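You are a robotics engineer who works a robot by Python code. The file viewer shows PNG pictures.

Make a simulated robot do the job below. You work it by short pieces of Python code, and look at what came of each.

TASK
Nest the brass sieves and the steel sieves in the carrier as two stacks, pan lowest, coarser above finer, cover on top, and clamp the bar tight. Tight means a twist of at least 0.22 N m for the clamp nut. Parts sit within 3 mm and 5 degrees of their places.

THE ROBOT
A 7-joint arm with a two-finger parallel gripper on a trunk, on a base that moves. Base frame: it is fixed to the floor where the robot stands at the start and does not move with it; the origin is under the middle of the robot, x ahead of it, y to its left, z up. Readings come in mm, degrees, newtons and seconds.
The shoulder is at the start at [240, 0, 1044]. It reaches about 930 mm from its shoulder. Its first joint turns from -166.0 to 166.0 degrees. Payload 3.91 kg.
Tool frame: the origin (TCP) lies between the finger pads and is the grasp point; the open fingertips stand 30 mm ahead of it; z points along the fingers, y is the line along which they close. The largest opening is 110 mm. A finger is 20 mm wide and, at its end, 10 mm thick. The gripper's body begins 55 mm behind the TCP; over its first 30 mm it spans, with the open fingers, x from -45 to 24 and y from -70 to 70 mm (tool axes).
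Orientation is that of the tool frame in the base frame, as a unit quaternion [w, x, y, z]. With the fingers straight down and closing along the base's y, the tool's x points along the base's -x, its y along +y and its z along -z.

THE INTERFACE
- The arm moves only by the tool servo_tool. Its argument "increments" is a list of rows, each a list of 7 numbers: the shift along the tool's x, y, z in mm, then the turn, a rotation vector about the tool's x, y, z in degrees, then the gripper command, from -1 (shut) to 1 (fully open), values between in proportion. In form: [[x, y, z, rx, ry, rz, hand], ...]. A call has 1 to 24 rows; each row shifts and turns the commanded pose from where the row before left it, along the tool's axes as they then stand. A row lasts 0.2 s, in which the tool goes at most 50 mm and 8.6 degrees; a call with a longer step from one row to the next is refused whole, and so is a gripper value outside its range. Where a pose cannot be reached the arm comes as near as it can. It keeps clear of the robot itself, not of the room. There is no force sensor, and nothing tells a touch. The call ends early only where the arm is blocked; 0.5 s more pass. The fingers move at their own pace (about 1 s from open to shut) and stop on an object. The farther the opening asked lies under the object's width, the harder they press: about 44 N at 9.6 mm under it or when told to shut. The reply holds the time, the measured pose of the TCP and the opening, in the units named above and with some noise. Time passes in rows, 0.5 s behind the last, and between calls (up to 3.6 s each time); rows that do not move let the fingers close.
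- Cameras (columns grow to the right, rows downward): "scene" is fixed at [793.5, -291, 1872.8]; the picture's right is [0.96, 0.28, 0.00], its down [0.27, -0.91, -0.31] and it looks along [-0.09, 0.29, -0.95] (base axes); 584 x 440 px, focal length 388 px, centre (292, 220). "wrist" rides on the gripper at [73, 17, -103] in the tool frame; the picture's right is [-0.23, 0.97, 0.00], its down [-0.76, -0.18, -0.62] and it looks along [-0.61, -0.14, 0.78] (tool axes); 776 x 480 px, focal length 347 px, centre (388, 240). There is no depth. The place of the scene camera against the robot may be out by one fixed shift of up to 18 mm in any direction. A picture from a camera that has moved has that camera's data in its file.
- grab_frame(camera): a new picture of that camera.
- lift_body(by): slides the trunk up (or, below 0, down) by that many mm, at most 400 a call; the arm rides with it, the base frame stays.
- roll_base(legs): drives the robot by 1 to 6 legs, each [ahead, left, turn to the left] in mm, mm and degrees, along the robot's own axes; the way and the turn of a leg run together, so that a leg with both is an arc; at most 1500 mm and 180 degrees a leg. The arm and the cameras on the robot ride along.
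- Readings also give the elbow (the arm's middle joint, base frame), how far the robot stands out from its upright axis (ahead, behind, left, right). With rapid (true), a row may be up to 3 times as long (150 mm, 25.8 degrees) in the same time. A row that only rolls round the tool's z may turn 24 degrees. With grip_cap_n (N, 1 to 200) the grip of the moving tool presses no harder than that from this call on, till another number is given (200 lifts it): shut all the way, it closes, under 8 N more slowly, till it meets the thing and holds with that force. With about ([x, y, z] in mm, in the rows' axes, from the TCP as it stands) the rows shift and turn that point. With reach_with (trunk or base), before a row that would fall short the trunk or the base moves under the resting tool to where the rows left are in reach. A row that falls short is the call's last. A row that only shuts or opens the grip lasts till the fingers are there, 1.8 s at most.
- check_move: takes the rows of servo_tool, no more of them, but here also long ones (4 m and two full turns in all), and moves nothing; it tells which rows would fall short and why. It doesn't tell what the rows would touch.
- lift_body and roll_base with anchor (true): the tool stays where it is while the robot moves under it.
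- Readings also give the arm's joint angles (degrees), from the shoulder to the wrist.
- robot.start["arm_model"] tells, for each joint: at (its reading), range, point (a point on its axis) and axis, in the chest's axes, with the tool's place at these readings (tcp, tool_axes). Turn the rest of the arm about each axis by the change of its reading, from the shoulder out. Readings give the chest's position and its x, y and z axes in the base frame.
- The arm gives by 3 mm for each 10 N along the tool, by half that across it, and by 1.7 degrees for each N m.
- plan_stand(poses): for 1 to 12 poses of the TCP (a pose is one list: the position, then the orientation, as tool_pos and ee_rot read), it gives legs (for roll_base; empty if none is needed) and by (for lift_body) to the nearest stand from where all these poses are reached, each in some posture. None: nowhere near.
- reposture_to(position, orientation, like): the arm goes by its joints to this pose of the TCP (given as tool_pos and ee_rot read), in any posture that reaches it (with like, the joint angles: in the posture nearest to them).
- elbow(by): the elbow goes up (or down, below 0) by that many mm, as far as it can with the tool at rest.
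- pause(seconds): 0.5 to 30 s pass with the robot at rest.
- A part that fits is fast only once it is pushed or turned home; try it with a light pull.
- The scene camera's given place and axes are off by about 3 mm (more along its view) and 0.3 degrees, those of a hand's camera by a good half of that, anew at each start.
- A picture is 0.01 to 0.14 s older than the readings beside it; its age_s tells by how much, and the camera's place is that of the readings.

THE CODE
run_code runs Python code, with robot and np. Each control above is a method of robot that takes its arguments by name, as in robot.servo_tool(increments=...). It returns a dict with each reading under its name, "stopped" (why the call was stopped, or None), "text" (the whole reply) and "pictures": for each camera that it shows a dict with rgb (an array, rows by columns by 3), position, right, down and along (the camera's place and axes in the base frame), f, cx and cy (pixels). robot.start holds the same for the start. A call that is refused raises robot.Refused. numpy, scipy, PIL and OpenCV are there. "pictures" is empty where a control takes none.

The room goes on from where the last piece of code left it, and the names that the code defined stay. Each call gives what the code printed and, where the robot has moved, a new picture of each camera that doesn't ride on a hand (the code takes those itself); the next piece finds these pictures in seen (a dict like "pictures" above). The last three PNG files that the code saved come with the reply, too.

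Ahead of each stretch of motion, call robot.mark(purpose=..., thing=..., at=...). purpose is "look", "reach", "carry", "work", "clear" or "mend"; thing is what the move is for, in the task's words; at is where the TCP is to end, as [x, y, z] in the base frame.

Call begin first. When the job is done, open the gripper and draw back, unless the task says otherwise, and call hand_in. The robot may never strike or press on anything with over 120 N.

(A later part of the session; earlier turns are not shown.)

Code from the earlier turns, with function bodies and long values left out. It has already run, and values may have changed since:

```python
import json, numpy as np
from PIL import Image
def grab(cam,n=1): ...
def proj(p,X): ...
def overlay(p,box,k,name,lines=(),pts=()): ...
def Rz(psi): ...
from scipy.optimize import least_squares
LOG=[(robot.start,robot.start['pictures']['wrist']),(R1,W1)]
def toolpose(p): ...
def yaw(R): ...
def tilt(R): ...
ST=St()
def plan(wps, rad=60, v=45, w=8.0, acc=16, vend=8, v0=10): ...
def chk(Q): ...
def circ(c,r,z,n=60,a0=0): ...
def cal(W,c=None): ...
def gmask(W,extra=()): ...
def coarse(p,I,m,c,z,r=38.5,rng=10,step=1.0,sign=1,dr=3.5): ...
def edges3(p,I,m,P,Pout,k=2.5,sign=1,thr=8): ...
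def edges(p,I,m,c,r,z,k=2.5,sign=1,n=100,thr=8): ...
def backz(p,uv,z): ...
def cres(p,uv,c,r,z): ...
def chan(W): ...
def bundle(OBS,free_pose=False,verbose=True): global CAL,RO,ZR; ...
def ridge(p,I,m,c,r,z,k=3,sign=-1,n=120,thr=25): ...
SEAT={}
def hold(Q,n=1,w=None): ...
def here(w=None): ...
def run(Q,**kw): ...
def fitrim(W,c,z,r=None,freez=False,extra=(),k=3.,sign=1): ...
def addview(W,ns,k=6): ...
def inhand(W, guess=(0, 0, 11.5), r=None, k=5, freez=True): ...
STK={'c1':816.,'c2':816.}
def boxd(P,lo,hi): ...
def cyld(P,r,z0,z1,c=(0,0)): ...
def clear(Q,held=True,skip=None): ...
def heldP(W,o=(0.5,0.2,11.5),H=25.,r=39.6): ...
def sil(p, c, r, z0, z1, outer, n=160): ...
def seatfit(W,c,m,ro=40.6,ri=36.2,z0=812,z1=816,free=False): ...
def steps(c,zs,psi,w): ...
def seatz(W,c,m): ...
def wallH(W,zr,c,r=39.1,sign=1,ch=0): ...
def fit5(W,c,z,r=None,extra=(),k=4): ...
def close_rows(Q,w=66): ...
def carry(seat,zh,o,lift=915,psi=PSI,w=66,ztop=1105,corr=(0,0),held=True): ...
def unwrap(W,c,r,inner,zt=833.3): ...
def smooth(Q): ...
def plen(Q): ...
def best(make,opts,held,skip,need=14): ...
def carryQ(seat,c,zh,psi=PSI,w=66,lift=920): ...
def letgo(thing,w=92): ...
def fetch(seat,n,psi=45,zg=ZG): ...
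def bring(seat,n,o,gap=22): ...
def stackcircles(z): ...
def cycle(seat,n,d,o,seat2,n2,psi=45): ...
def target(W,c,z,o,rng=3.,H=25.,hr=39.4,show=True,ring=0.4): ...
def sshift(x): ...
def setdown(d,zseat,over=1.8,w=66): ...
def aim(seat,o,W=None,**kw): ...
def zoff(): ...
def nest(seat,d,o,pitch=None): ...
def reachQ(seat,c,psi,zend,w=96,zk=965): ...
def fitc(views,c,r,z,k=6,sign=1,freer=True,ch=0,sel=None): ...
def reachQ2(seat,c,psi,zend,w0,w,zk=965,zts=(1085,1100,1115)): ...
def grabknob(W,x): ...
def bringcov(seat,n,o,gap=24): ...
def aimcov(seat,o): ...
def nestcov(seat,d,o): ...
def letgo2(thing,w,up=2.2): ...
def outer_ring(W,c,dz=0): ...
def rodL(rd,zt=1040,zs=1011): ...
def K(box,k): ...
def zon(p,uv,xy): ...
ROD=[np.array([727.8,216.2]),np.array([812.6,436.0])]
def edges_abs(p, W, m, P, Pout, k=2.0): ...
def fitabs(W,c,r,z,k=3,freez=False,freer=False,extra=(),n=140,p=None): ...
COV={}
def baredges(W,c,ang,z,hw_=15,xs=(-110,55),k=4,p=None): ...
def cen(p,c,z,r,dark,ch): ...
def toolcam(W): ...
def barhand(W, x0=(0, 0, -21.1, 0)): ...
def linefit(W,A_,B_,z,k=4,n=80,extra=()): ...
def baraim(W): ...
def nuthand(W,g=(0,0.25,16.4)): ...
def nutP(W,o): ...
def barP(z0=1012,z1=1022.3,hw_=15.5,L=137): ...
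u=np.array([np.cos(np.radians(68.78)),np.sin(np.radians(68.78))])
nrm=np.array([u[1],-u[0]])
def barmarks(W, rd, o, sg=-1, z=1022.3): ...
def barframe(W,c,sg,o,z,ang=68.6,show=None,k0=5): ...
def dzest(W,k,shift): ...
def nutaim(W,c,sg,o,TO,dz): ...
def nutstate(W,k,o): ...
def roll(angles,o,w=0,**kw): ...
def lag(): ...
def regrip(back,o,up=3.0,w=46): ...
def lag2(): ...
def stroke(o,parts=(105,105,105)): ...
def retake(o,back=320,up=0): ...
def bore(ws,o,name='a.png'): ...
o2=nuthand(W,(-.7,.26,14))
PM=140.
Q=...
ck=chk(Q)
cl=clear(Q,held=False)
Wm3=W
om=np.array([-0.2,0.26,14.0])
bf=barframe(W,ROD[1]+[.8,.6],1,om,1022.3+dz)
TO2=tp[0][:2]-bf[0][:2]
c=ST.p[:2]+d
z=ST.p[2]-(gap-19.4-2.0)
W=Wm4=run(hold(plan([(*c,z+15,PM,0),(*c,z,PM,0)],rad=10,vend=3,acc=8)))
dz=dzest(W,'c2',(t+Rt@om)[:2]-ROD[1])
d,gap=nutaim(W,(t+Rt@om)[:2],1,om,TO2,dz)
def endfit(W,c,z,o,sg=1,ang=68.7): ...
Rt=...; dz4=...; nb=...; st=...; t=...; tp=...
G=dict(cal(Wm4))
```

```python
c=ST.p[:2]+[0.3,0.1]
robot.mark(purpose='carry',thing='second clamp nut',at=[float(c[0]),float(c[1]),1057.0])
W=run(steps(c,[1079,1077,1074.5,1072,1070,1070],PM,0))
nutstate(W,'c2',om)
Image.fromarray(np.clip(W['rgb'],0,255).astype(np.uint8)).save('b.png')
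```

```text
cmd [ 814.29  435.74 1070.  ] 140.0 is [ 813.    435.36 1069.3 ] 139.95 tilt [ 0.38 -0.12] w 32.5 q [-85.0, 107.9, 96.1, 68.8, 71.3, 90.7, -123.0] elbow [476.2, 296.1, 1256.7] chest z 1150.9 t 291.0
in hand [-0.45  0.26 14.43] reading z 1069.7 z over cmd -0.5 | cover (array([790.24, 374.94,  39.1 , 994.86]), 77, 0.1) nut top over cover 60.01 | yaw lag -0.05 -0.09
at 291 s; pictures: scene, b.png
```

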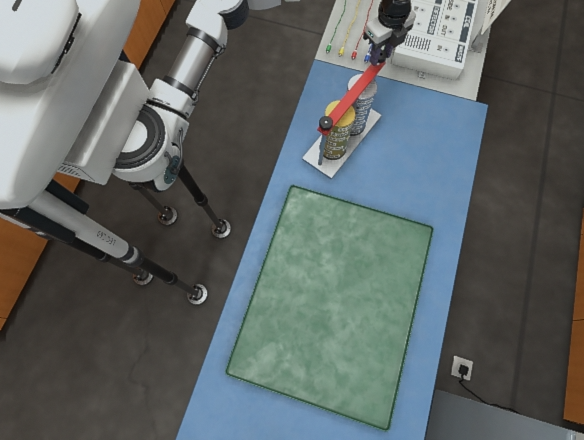

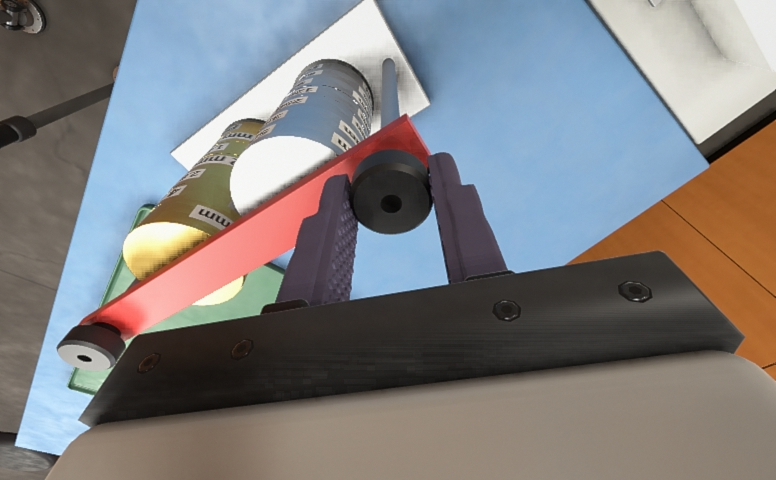

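```python
W=run(steps(c,[1067.5,1064.5,1061.5,1059,1057.5,1057.5],PM,0))
nutstate(W,'c2',om)
bore([W],om)
```

```text
cmd [ 814.29  435.74 1057.5 ] 140.0 is [ 813.31  436.29 1061.83] 139.99 tilt [ 0.38 -0.16] w 32.5 q [-85.1, 106.7, 95.5, 69.2, 72.8, 90.6, -123.5] elbow [477.2, 300.4, 1250.3] chest z 1149.7 t 292.2
in hand [-0.46  0.3  14.46] reading z 1062.0 z over cmd 4.42 | cover (array([790.07, 375.44,  39.1 , 996.7 ]), 77, 0.12) nut top over cover 50.68 | yaw lag -0.01 0.01
at 292 s; pictures: scene, a.png
```

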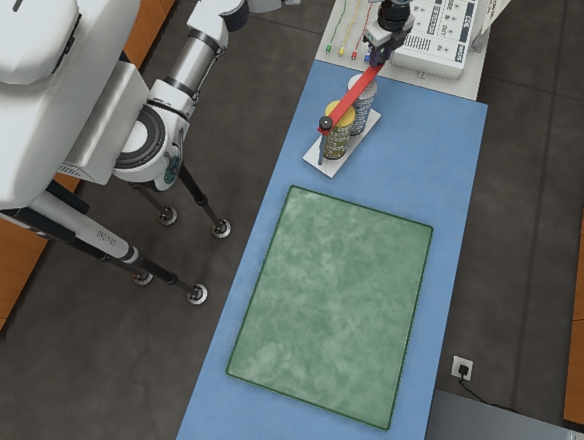

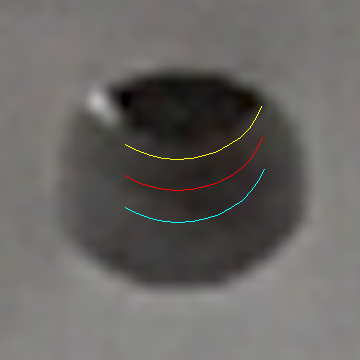

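```python
om=np.array([0.2,0.27,14.45])
robot.mark(purpose='work',thing='second clamp nut',at=[float(ST.p[0]),float(ST.p[1]),1058.0])
print(stroke(om,parts=(280,)))
nutstate(ST.W,'c2',om)
bore([W,ST.W],om)
```

```text
cmd [ 814.64  435.99 1057.5 ] -140.0 is [ 813.35  437.27 1061.09] -139.42 tilt [ 0.06 -0.22] w 32.5 q [-85.0, 98.7, 84.1, 68.9, 84.1, 98.3, 154.7] t 295.5
  turned 280 lag 0.48
(False, 280)
in hand [-0.54  0.23 14.45] reading z 1059.8 z over cmd 2.94 | cover (array([789.09, 376.93,  39.1 , 996.7 ]), 69, 0.12) nut top over cover 49.94 | yaw lag 0.58 0.39
at 296 s; pictures: scene, a.png
```

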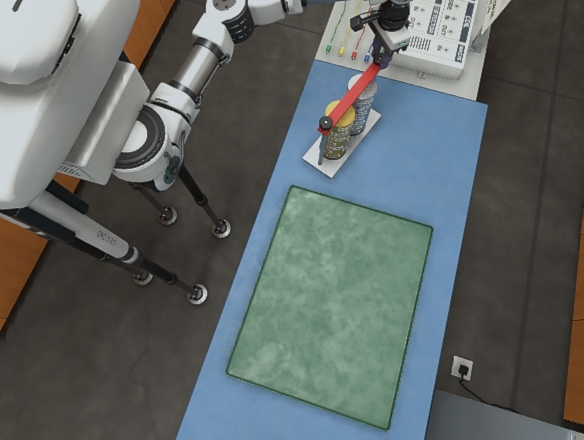

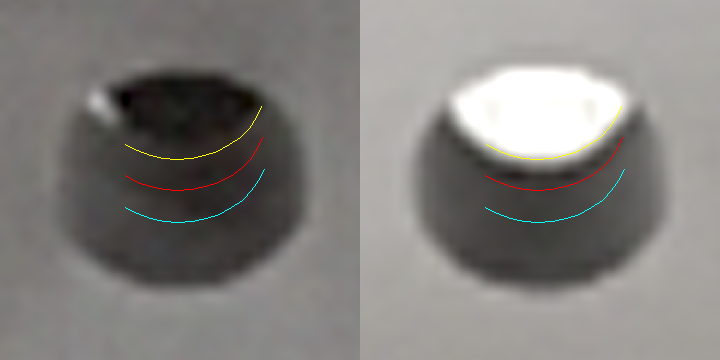

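```python
o2=retake(om,back=310,up=2.5)
print(o2)
o2[0]+=0.3
print(stroke(o2,parts=(310,)))
nutstate(ST.W,'c2',o2)
bore([ST.W],o2)
```

```text
cmd [ 814.46  435.77 1060.  ] 170.0 is [ 814.13  437.08 1060.76] 170.31 w 45.7 q [-84.9, 108.7, 98.8, 69.2, 69.5, 88.7, -153.1] t 299.7
in hand [-0.59  0.25 14.32] 32.2
[-0.19  0.26 14.32]
cmd [ 814.65  435.92 1060.  ] -140.0 is [ 812.67  436.71 1059.95] -139.89 tilt [0.1  0.09] w 32.2 q [-85.0, 98.8, 84.3, 68.9, 83.9, 98.3, 155.0] t 304.9
  turned 310 lag 0.17
(False, 310)
in hand [-0.48  0.26 14.24] reading z 1058.7 z over cmd -0.67 | cover (array([788.65, 376.3 ,  39.1 , 996.69]), 69, 0.11) nut top over cover 49.03 | yaw lag 0.11 0.24
at 305 s; pictures: scene, a.png
```

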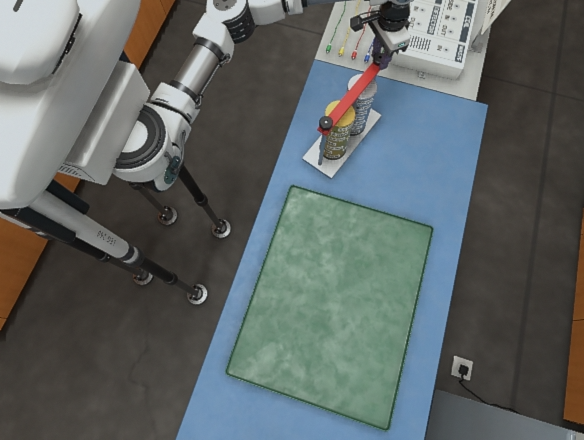

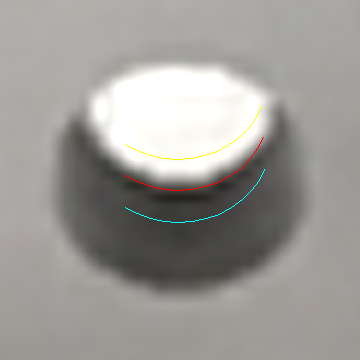

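```python
Wp=ST.W
o2=retake(o2,back=310,up=-1.5)
o2[0]+=0.3
print(stroke(o2,parts=(310,)))
nutstate(ST.W,'c2',o2)
bore([Wp,ST.W],o2)
```

```text
cmd [ 814.46  435.77 1058.5 ] 170.0 is [ 812.83  435.94 1058.07] 170.3 w 46.2 q [-85.0, 107.4, 97.3, 69.3, 71.2, 89.4, -153.5] t 308.9
in hand [-0.76  0.26 14.77] 32.8
cmd [ 814.69  435.78 1058.5 ] -140.0 is [ 812.58  437.25 1059.1 ] -140.05 tilt [0.06 0.03] w 32.8 q [-85.1, 98.3, 84.3, 69.1, 84.4, 98.2, 155.0] t 314.0
  turned 310 lag -0.03
(False, 310)
in hand [-0.63  0.23 14.61] reading z 1059.0 z over cmd 0.55 | cover (array([788.3 , 377.05,  39.1 , 996.51]), 68, 0.13) nut top over cover 47.98 | yaw lag -0.05 -0.01
at 314 s; pictures: scene, a.png
```

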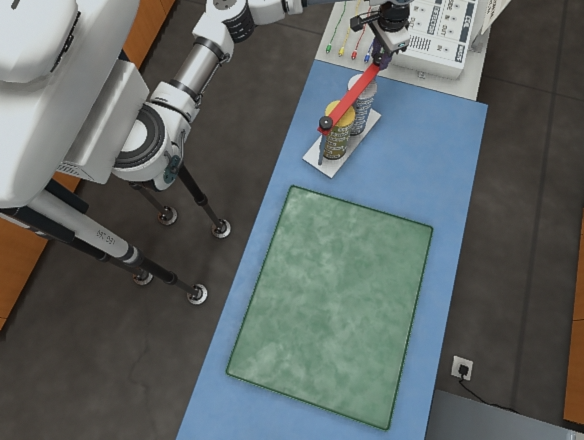

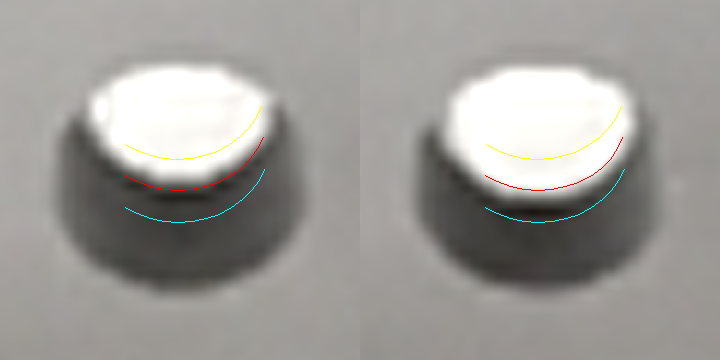

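```python
Wp=ST.W
o2=retake(o2,back=310,up=-0.8)
o2[0]+=0.3
W=roll([12,22,22,22,22,22,12,5,1,0],o2,grip_cap_n=38);print('lag',lag2())
nutstate(ST.W,'c2',o2)
bore([Wp,ST.W],o2)
```

```text
cmd [ 814.46  435.77 1057.7 ] 170.0 is [ 813.84  435.5  1057.94] 170.6 w 45.8 q [-84.9, 107.9, 98.0, 69.2, 70.5, 89.0, -153.6] t 318.1
in hand [-0.43  0.25 14.29] 32.9
cmd [ 813.88  436.17 1057.7 ] 30.0 is [ 811.09  436.15 1056.92] 30.35 tilt [-0.16 -0.03] w 32.5 q [-85.4, 101.9, 89.2, 69.1, 78.9, 95.0, -14.7] t 322.0
lag 0.36293643942340736
in hand [-0.27  0.28 14.05] reading z 1058.0 z over cmd -0.24 | cover (array([786.92, 374.53,  39.1 , 995.49]), 77, 0.2) nut top over cover 47.38 | yaw lag 0.35 0.38
at 322 s; pictures: scene, a.png
```

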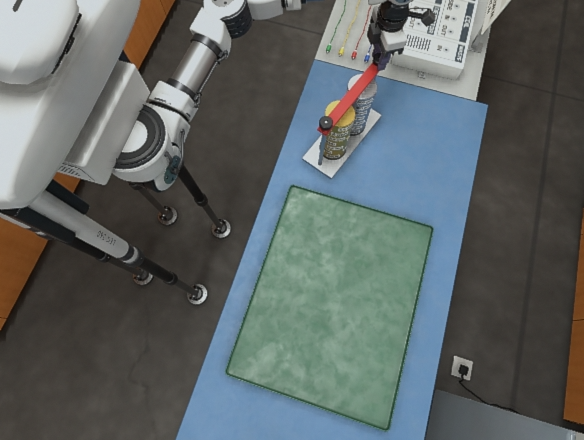

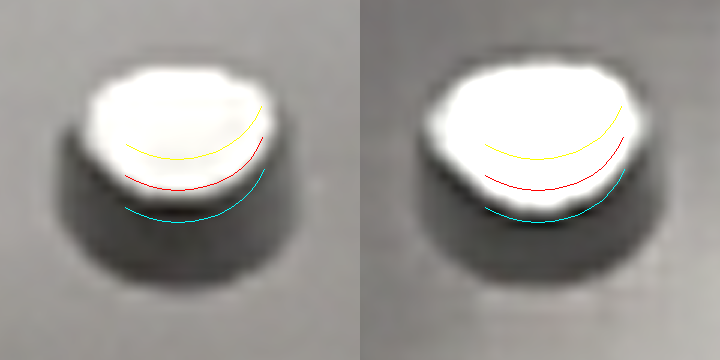

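```python
Wp=ST.W
tot=0
for k in range(5):
    W=roll([5,7,4,0],o2);tot+=16;print('  tot',tot,'lag',round(lag2(),2))
    if lag2()>0.7: break
nutstate(ST.W,'c2',o2)
bore([Wp,ST.W],o2)
```

```text
cmd [ 813.91  436.26 1057.7 ] 14.0 is [ 811.93  436.62 1057.08] 14.23 tilt [-0.1  -0.17] w 32.5 q [-85.5, 101.4, 88.5, 69.2, 79.6, 95.3, 1.2] t 323.0
  tot 16 lag 0.24
cmd [ 813.98  436.34 1057.7 ] -2.0 is [ 812.34  436.5  1056.03] -1.34 tilt [-0.17 -0.02] w 32.5 q [-85.3, 101.0, 88.0, 69.0, 80.2, 95.9, 16.9] t 323.8
  tot 32 lag 0.58
cmd [ 814.06  436.41 1057.7 ] -18.0 is [ 812.24  437.63 1057.29] -17.4 tilt [-0.21 -0.06] w 32.5 q [-85.3, 100.6, 87.4, 68.9, 80.8, 96.2, 32.9] t 324.8
  tot 48 lag 0.55
cmd [ 814.16  436.44 1057.7 ] -34.0 is [ 812.59  437.46 1058.31] -32.6 tilt [-0.19 -0.01] w 32.5 q [-85.3, 100.2, 86.9, 68.9, 81.3, 96.6, 48.2] t 325.7
  tot 64 lag 1.38
in hand [-0.18  0.26 13.94] reading z 1057.0 z over cmd -0.04 | cover (array([787.75, 376.33,  39.1 , 996.49]), 88, 0.14) nut top over cover 47.88 | yaw lag 1.4 1.37
at 326 s; pictures: scene, a.png
```

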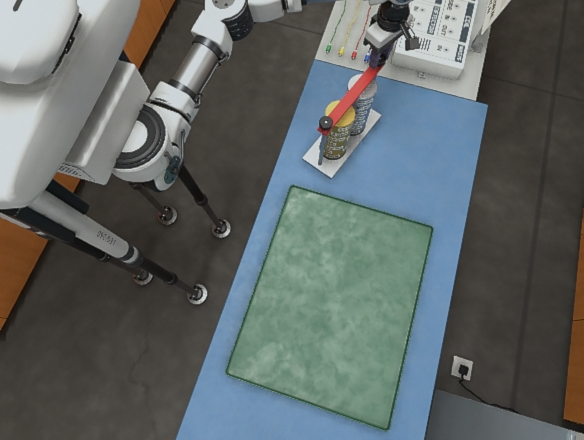

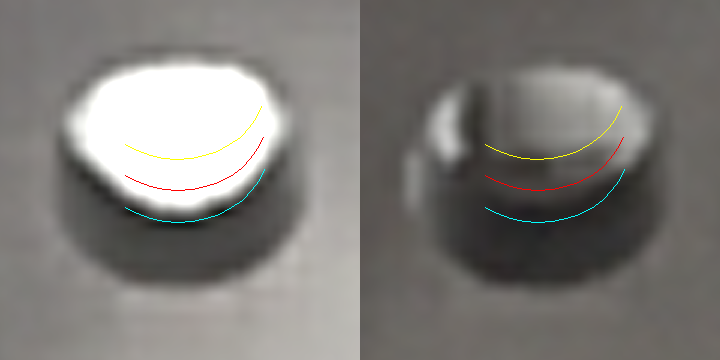

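```python
W=grab('wrist',3);t,Rt=toolpose(W);print(t,yaw(Rt),ST.psi)
Image.fromarray(np.clip(W['rgb'],0,255).astype(np.uint8)).save('b.png')
S=grab('scene',4)
Image.fromarray(np.clip(S['rgb'][0:200,270:450],0,255).astype(np.uint8)).resize((900,1000),Image.LANCZOS).save('a.png')
```

```text
[ 812.59  437.46 1058.31] -32.60112908841993 -34.0
at 326 s; pictures: b.png, a.png
```

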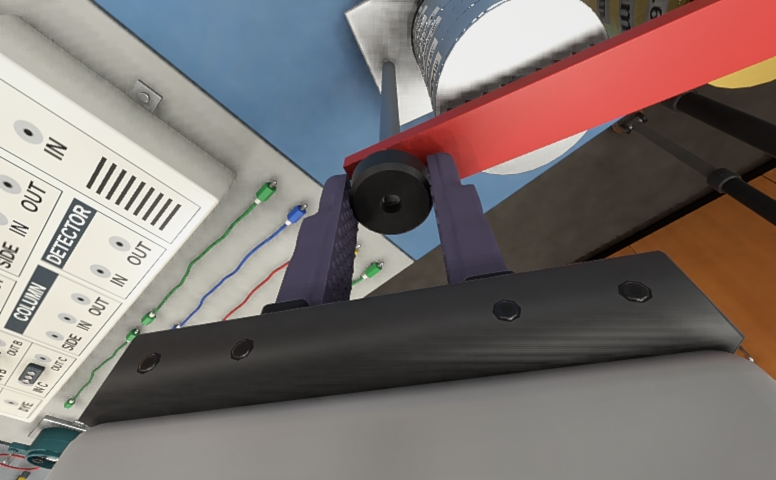

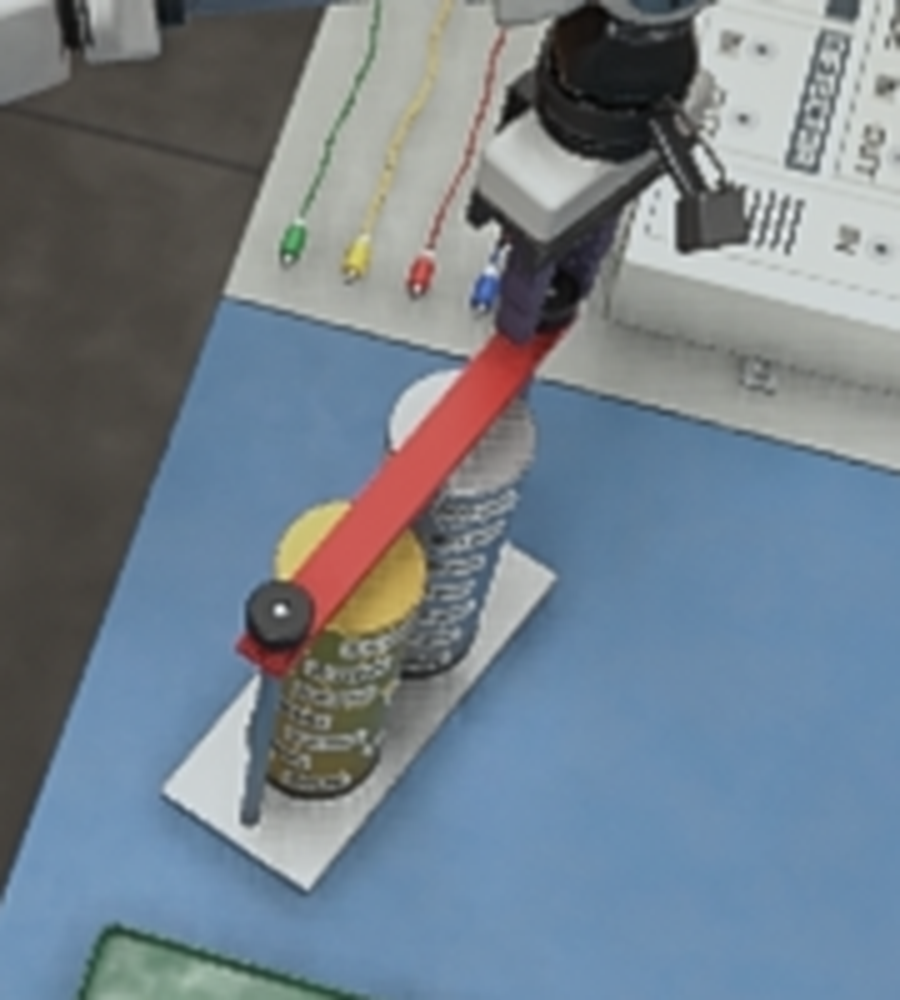

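```python
p0=ST.p.copy()
robot.mark(purpose='clear',thing='second clamp nut',at=[float(p0[0]),float(p0[1]),1095.0])
W=run(hold(here(52),1),quiet=True)
print('w',W['w'],'lag after release',lag2())
c=np.array([728.8,216.3])
robot.mark(purpose='reach',thing='first clamp nut',at=[float(c[0]),float(c[1]),1057.7])
Q=plan([(p0[0],p0[1],1105,-34,52),(c[0],c[1],1105,-20,52),(c[0],c[1],1057.7,-20,52)],rad=18,v=40,vend=5)
print(Q.round(1));print(chk(Q))
```

```text
w 52.6 lag after release 0.32649322533910663
[[ 814.2  436.4 1067.1  -34.    52. ]
 [ 814.1  436.2 1091.4  -34.    52. ]
 [ 803.1  407.9 1105.   -32.2   52. ]
 [ 789.6  373.  1105.   -30.    52. ]
 [ 776.   338.1 1105.   -27.7   52. ]
 [ 762.5  303.3 1105.   -25.5   52. ]
 [ 749.   268.4 1105.   -23.3   52. ]
 [ 735.5  233.5 1105.   -21.1   52. ]
 [ 728.8  216.3 1082.   -20.    52. ]
 [ 728.8  216.3 1062.4  -20.    52. ]
 [ 728.8  216.3 1057.7  -20.    52. ]]
every row is in reach
at 327 s; pictures: scene
```

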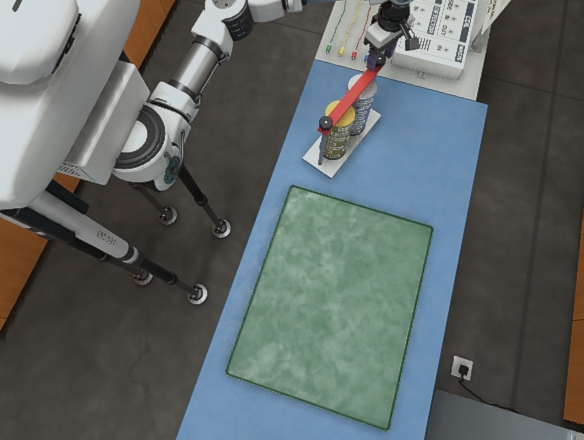

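```python
Q=np.vstack([Q[:7],[[738,240,1104,-21.5,52],[730.5,220.7,1099,-20.2,52],[728.8,216.3,1089,-20,52],[728.8,216.3,1076,-20,52],[728.8,216.3,1064,-20,52],[728.8,216.3,1057.7,-20,52]]])
W=run(Q)
o1=nuthand(W,(0,0.25,14.0));print(o1)
Image.fromarray(np.clip(W['rgb'],0,255).astype(np.uint8)).save('b.png')
```

```text
cmd [ 728.8  216.3 1057.7] -20.0 is [ 727.86  216.61 1057.42] -19.73 tilt [-0.21 -0.3 ] w 52.6 q [-101.5, 103.7, 80.0, 119.7, 73.1, 91.4, -0.1] elbow [376.4, 306.5, 1239.4] chest z 1149.6 t 330.3
(array([-1.4 ,  0.23, 14.15]), 46, 109, 0.15)
at 330 s; pictures: scene, b.png
```

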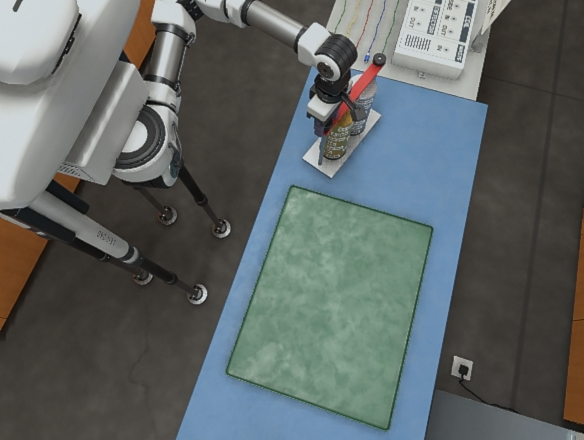

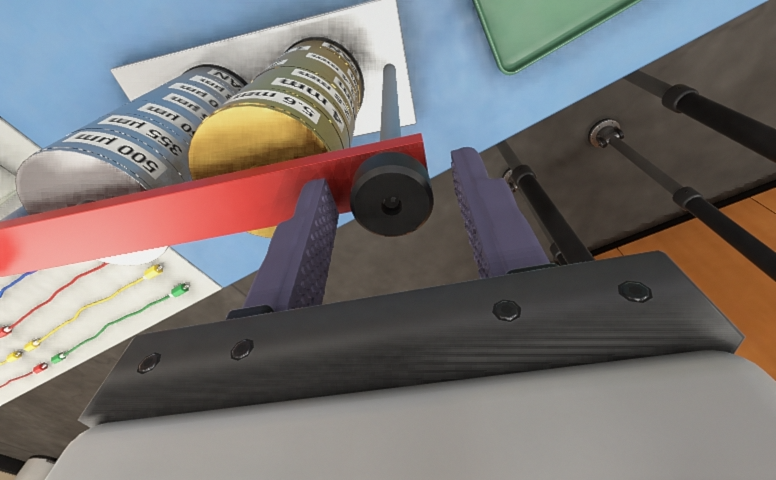

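```python
robot.mark(purpose='work',thing='first clamp nut',at=[float(x) for x in ST.p])
W=run(here(0),grip_cap_n=40);l0=lag2();print('lag at grip',l0)
o1=nuthand(W,(-1.4,0.25,14.1))[0];print(o1);o1=np.array([o1[0]+0.7,0.26,o1[2]])
Wp=W;tot=0
for k in range(4):
    a=[1.5,1.5,0] if k==0 else [3,3,0]
    W=roll(a,o1);tot+=sum(a);print('  tot',tot,'lag',round(lag2(),2))
    if lag2()>1.15: break
bore([Wp,ST.W],o1)
```

```text
cmd [ 728.8  216.3 1057.7] -20.0 is [ 727.9   216.6  1057.42] -19.71 tilt [-0.15 -0.34] w 32.7 q [-101.5, 103.7, 80.0, 119.7, 73.1, 91.4, -0.1] elbow [376.4, 306.5, 1239.4] chest z 1149.6 t 331.6
lag at grip 0.24243115399166015
[-2.99 -0.01 15.65]
cmd [ 728.77  216.18 1057.7 ] -23.0 is [ 728.62  216.23 1057.48] -21.24 tilt [-0.11 -0.4 ] w 32.8 q [-101.5, 103.5, 79.9, 119.7, 73.2, 91.5, 1.5] t 332.4
  tot 3.0 lag 1.67
at 332 s; pictures: scene, a.png
```

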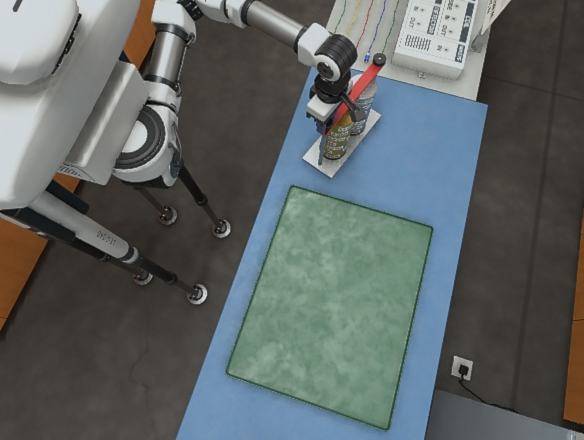

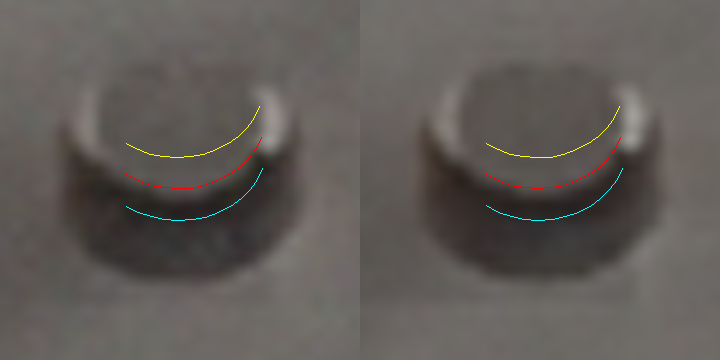

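```python
p0=ST.p.copy()
robot.mark(purpose='clear',thing='first clamp nut',at=[690.0,120.0,1190.0])
W1=run(hold(here(60),1),quiet=True,grip_cap_n=200)
print('w',W1['w'],'lag',lag2())
Q=plan([(p0[0],p0[1],1130,-23,70),(690,120,1190,-23,110)],rad=35,v=40,vend=8)
print(Q.round(1));print(chk(Q))
W1=grab('wrist',4);W1['w']=60
W=run(Q)
S=grab('scene',4)
Image.fromarray(np.clip(W1['rgb'],0,255).astype(np.uint8)).resize((1552,960),Image.LANCZOS).save('b.png')
Image.fromarray(np.clip(S['rgb'][0:200,270:450],0,255).astype(np.uint8)).resize((900,1000),Image.LANCZOS).save('a.png')
Image.fromarray(np.clip(W['rgb'],0,255).astype(np.uint8)).save('c.png')
```

```text
w 59.8 lag 0.12162738357270086
[[ 728.8  216.2 1067.6  -23.    61.4]
 [ 728.8  216.2 1093.3  -23.    64.9]
 [ 724.7  206.1 1130.6  -23.    73.4]
 [ 713.   177.2 1154.3  -23.    86.2]
 [ 700.2  145.4 1174.1  -23.    99.4]
 [ 692.6  126.4 1186.   -23.   107.4]
 [ 690.   120.  1190.   -23.   110. ]]
every row is in reach
cmd [ 690.  120. 1190.] -23.0 is [ 690.4   119.33 1187.88] -22.89 tilt [ 0.07 -0.26] w 107.8 q [-100.3, 111.4, 58.0, 123.6, 54.0, 102.0, -10.6] elbow [385.3, 290.2, 1296.4] chest z 1149.6 t 335.4
at 335 s; pictures: scene, b.png, a.png, c.png
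```

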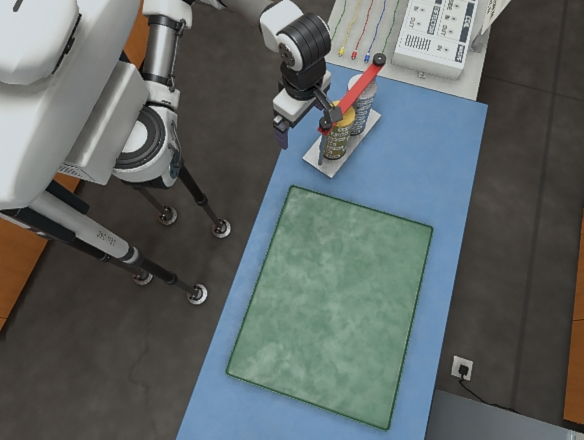

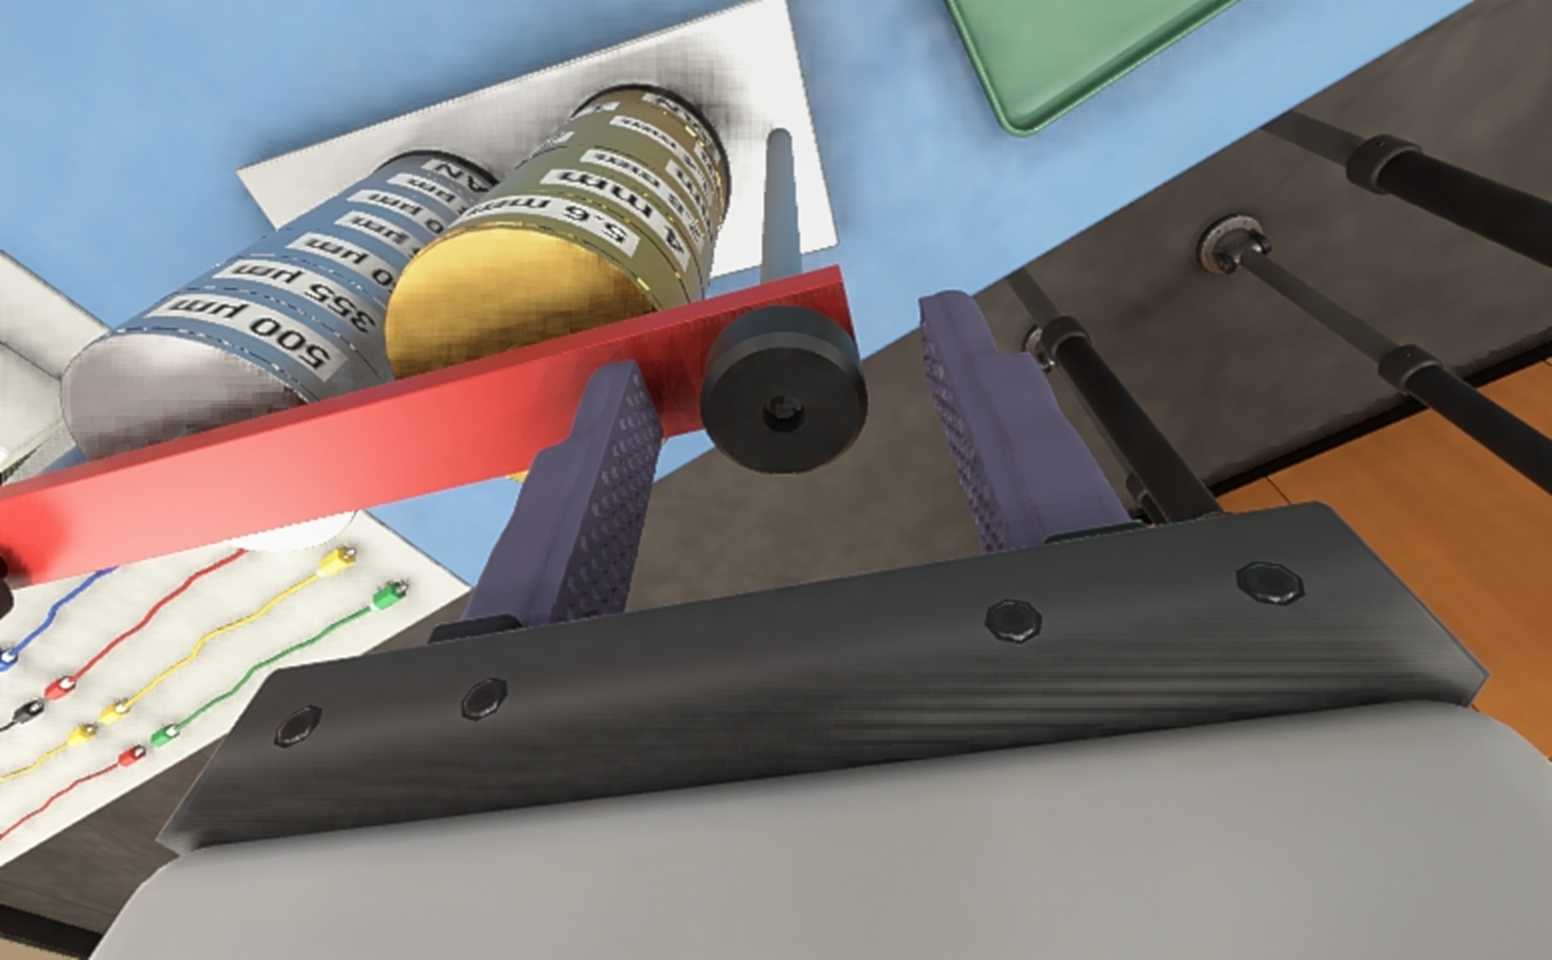

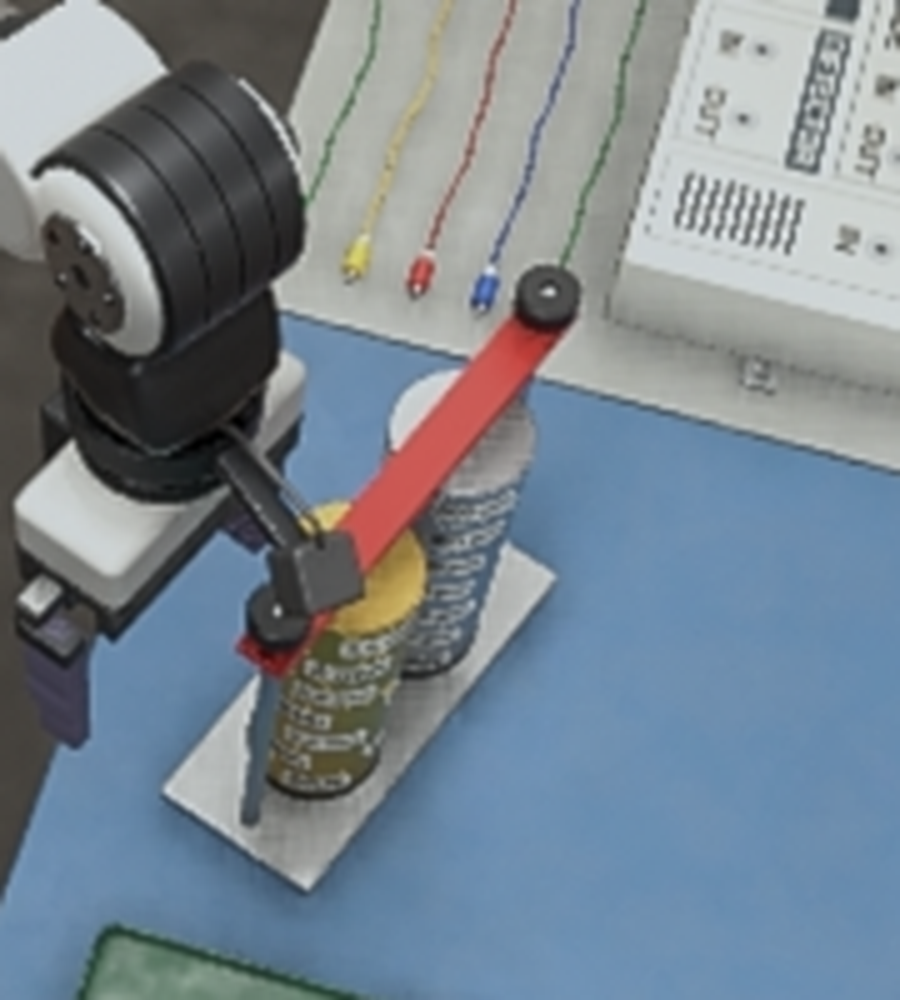

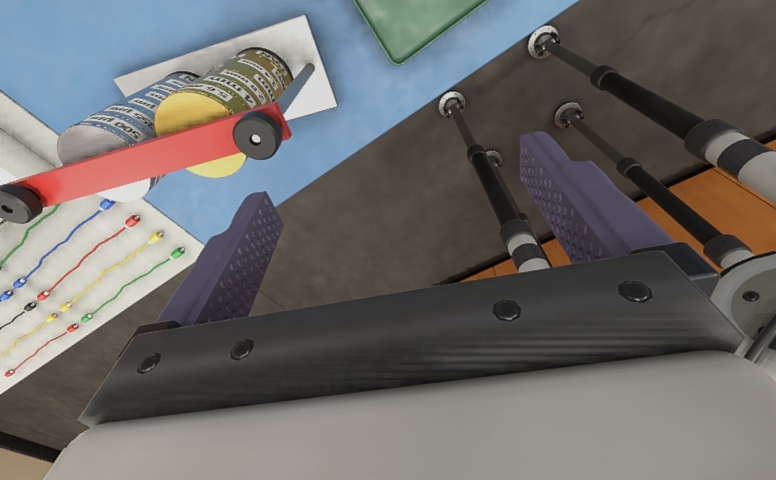

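```python
Wf=grab('wrist',4);Wf['w']=ST.r['width']
for k in ['c1','c2']:
    print(k,'seat',SEAT[k],'cover',fitabs(Wf,COV[k][:2],39.1,996.6,k=6,freez=True,extra=[barP()],n=200),'| near view',fitabs(W1,COV[k][:2],39.1,996.6,k=6,freez=True,extra=[barP()],n=200))
s0=robot.start['pictures']['scene']['rgb']
im=np.hstack([s0,np.clip(S['rgb'],0,255).astype(np.uint8)])
Image.fromarray(im).resize((1752,660),Image.LANCZOS).save('a.png')
```

```text
c1 seat [751.2 278. ] cover (array([752.19, 282.09,  39.1 , 992.57]), 122, 0.14) | near view (array([751.09, 281.15,  39.1 , 998.1 ]), 68, 0.13)
c2 seat [789.2 374.7] cover (array([789.7 , 378.13,  39.1 , 993.73]), 119, 0.14) | near view (array([788.9 , 378.5 ,  39.1 , 997.46]), 104, 0.24)
at 335 s; pictures: a.png
```

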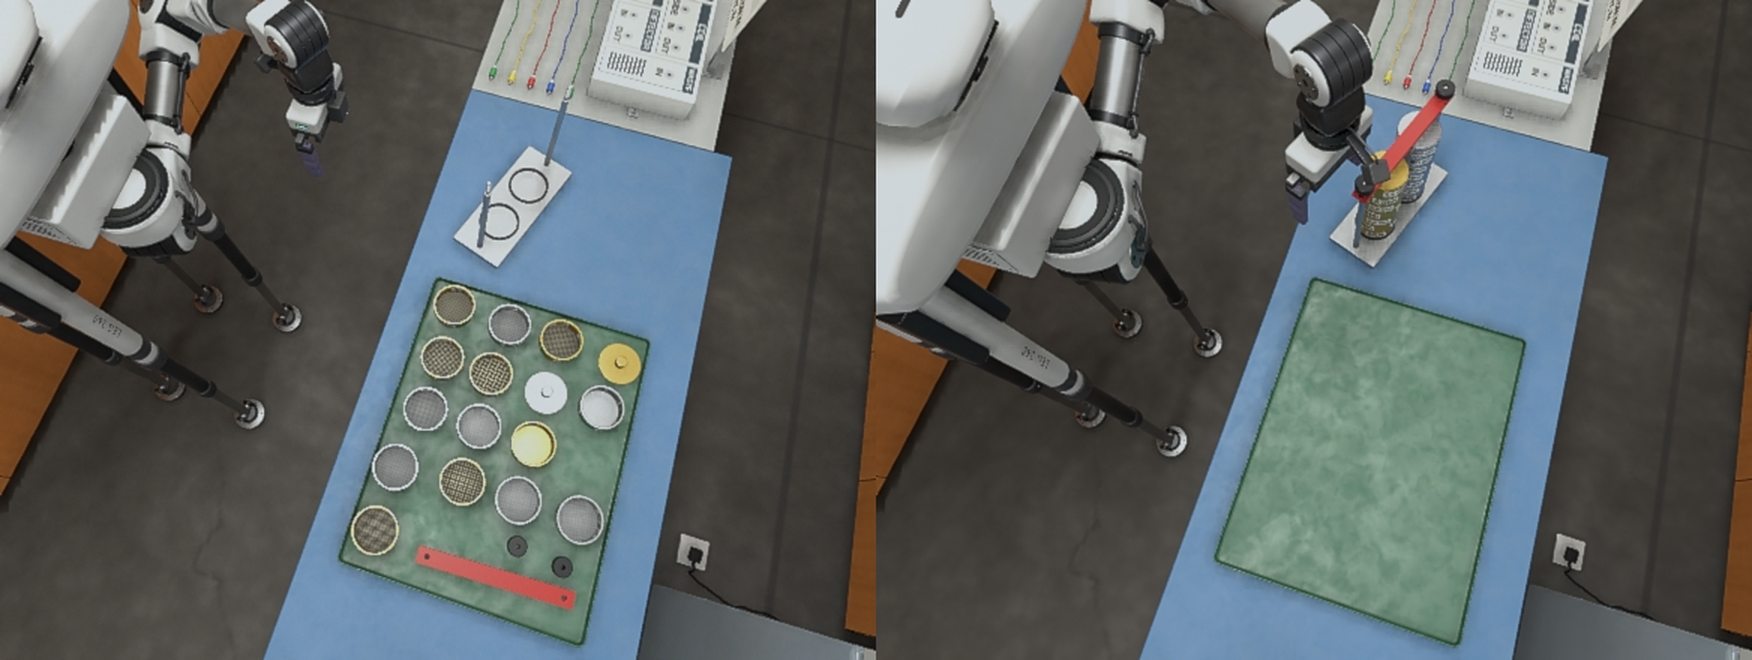

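```python
print(COV,SEAT,STK)
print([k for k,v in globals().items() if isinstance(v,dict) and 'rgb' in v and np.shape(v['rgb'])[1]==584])
```

```text
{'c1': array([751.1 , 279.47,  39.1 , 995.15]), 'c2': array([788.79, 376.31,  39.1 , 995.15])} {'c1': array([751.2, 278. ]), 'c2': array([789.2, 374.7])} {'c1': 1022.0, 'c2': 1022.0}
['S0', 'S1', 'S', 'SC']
at 335 s; pictures: none, as the robot has not moved
```

```python
zb=812
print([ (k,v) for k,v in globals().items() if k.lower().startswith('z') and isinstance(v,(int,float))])
for nm,Wx in [('far',Wf),('near',W1)]:
    p=cal(Wx);t,Rt=toolpose(Wx);print(nm,t,tilt(Rt))
    for i in (0,1):
        try: print(' nut',i,'bore',fitabs(Wx,ROD[i]+[.5,1.5],4.25,1044,k=3,n=60),'rim',fitabs(Wx,ROD[i]+[.5,1.5],17,1042,k=4,n=120))
        except Exception as e: print(' nut',i,'n/a')
    for k in ['c1','c2']:
        print(' cover',k,fitabs(Wx,COV[k][:2],39.1,996.6,k=5,extra=[barP()],n=200))
p=cal(Wf)
lines=[(circ(SEAT[k],39.1,996.6,80),'cyan') for k in SEAT]+[(circ(r_,17,1042,60),'lime') for r_ in ROD]+[(circ(r_,4.25,1044,30),'lime') for r_ in ROD]+[(circ(SEAT[k],39.1,z,80),'magenta') for k in SEAT for z in (820,)]
overlay(p,(0,10,350,240),4.4,'a.png',lines)
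overlay(cal(W1),(0,0,450,250),3.4,'b.png',lines)
```

```text
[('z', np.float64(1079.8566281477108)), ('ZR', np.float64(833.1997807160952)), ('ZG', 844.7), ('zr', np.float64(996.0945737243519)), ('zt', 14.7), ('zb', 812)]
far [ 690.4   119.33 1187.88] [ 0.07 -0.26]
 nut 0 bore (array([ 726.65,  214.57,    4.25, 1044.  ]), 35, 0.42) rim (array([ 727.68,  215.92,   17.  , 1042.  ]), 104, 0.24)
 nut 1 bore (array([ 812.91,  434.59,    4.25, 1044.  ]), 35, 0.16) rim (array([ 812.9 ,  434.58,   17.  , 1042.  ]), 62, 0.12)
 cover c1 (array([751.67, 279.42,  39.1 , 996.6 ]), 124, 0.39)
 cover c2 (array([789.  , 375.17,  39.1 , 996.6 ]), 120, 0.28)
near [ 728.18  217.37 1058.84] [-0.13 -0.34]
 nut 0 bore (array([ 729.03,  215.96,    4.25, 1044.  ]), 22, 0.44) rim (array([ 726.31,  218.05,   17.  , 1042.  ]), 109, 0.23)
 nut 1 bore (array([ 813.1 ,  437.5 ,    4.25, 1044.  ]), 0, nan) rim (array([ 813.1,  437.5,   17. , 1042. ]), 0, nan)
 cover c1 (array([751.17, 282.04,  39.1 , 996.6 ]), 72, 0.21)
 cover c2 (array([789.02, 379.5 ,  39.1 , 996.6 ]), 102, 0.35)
at 335 s; pictures: a.png, b.png
```

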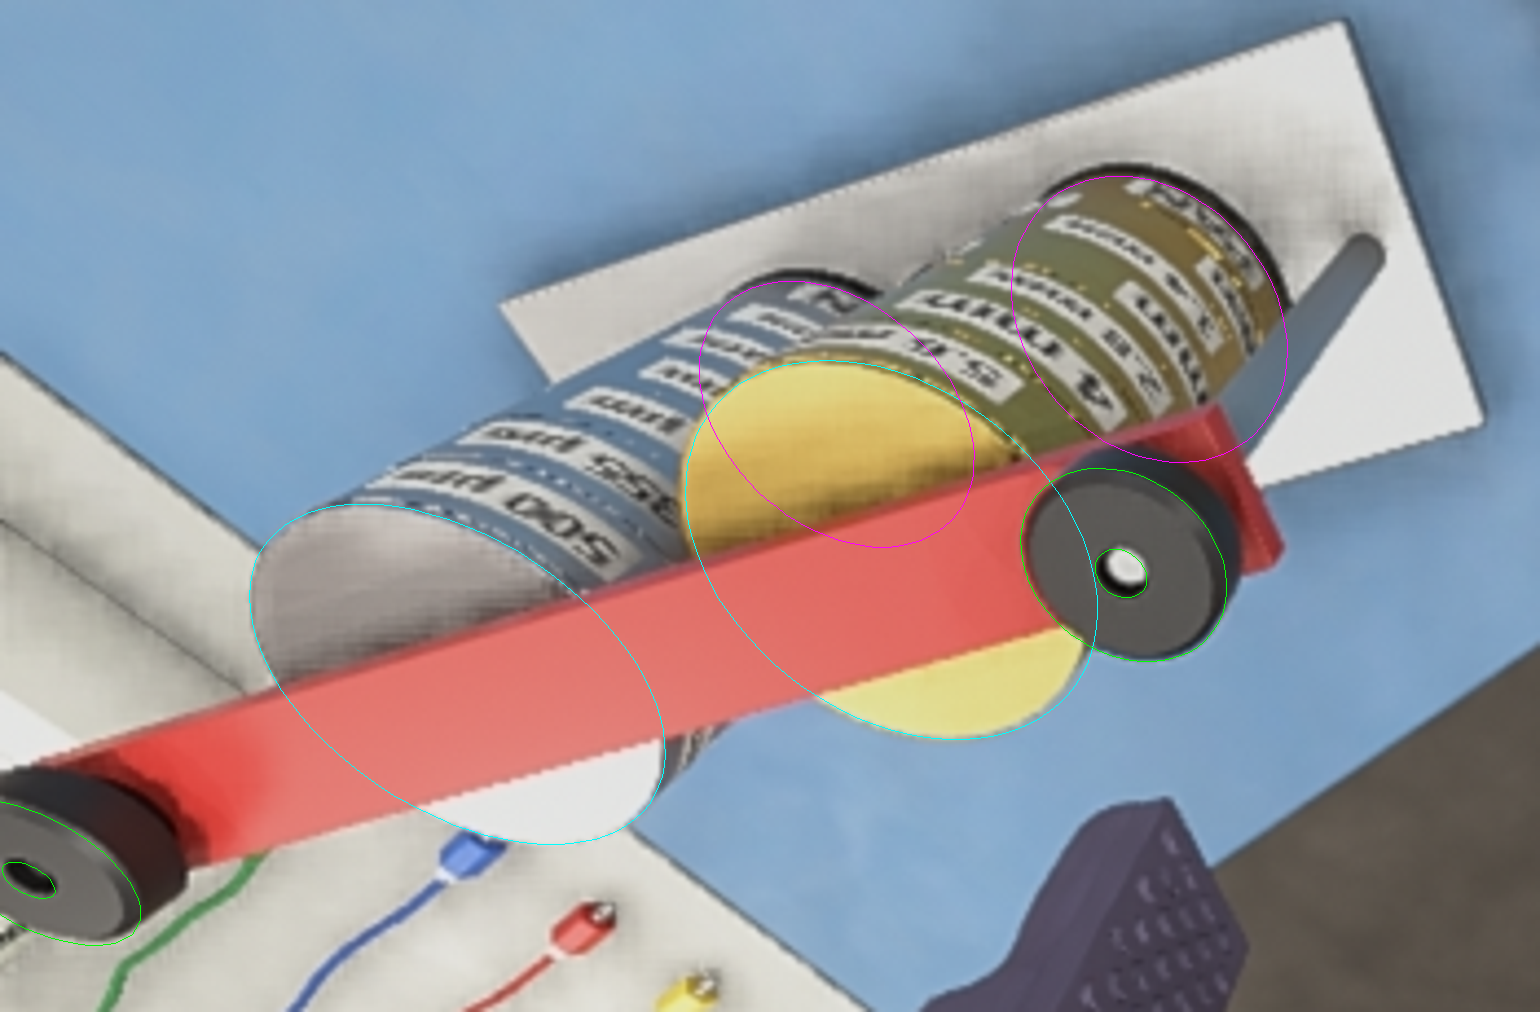

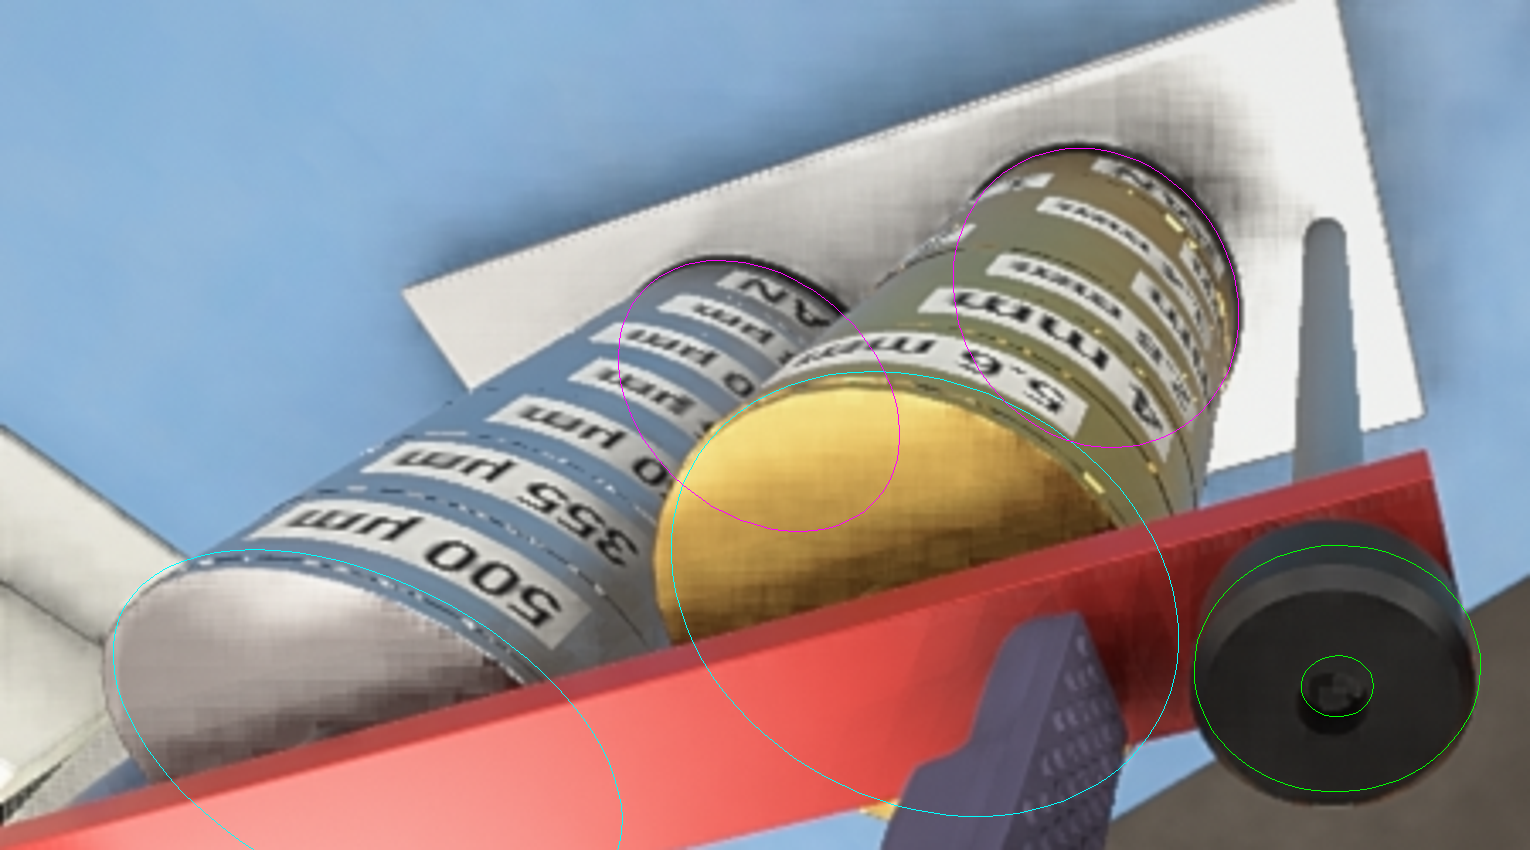

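```python
rows=[]
for i,(r,Wx) in enumerate(LOG):
    t,Rt=toolpose(Wx)
    if np.linalg.norm(t[:2]-ROD[0])<5 and t[2]<1066 and r['t']>200:
        Wx=dict(Wx,w=r['width'])
        try:
            o,a_,b_,res=nuthand(Wx,(-0.3,0.25,14.1))
            nut=t+Rt@np.array([o[0],o[1],o[2]])
            cv_,n_,rs=fitabs(Wx,COV['c1'][:2]+[0,1],39.1,t[2]-o[2]-47.5,k=6,freez=True,extra=[barP()],n=200)
            d_=cv_[:2]-nut[:2]
            print(i,r['t'],'psi',round(yaw(Rt)),'o',o,res,'cover',cv_,n_,rs,'along',round(d_@u,2),'across',round(d_@nrm,2),'dz',round(nut[2]-cv_[3],2))
        except Exception as e: print(i,'x',e)
print('nominal',(SEAT['c1']-ROD[0])@u,(SEAT['c1']-ROD[0])@nrm,(ROD[1]-SEAT['c2'])@u,(ROD[1]-SEAT['c2'])@nrm,(ROD[1]-ROD[0])@u,(SEAT['c2']-SEAT['c1'])@u)
```

```text
94 229.1 psi 135 o [ 0.71  0.27 14.66] 0.11 cover [ 751.01  280.28   39.1  1001.89] 65 0.19 along 67.42 across -3.73 dz 44.99
95 229.8 psi 135 o [ 0.69  0.29 14.66] 0.1 cover [ 749.89  280.34   39.1  1003.68] 60 0.23 along 67.13 across -4.83 dz 43.12
96 240.5 psi 130 o [ 0.99  0.3  13.59] 0.15 cover [754.04 280.33  39.1  997.27] 70 0.09 along 68.19 across 0.09 dz 50.0
97 256.5 psi 130 o [ 0.34  0.28 15.2 ] 0.12 cover [752.77 280.58  39.1  995.47] 66 0.12 along 68.2 across -0.07 dz 48.87
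98 267.4 psi 130 o [ 0.14  0.31 14.63] 0.15 cover [754.17 278.89  39.1  995.3 ] 71 0.1 along 68.17 across 0.11 dz 47.65
99 275.6 psi 169 o [-0.39  1.91 15.69] 0.12 cover [753.95 281.55  39.1  995.72] 86 0.12 along 68.09 across 0.01 dz 47.04
111 330.3 psi -20 o [-1.4   0.23 14.15] 0.15 cover [750.83 280.22  39.1  996.11] 71 0.13 along 67.89 across -0.3 dz 47.15
112 331.6 psi -20 o [-3.12 -0.04 15.83] 0.22 cover [750.77 280.46  39.1  996.22] 77 0.14 along 67.86 across 1.22 dz 45.36
113 333.3 psi -23 o [-1.55  0.27 13.78] 0.16 cover [751.08 281.12  39.1  998.15] 67 0.13 along 67.95 across -0.25 dz 46.9
nominal 66.07943611871119 -0.5550875905423481 65.61333736189634 -0.37411259532016805 235.5903726854818 103.89759920487428
at 335 s; pictures: none, as the robot has not moved
```

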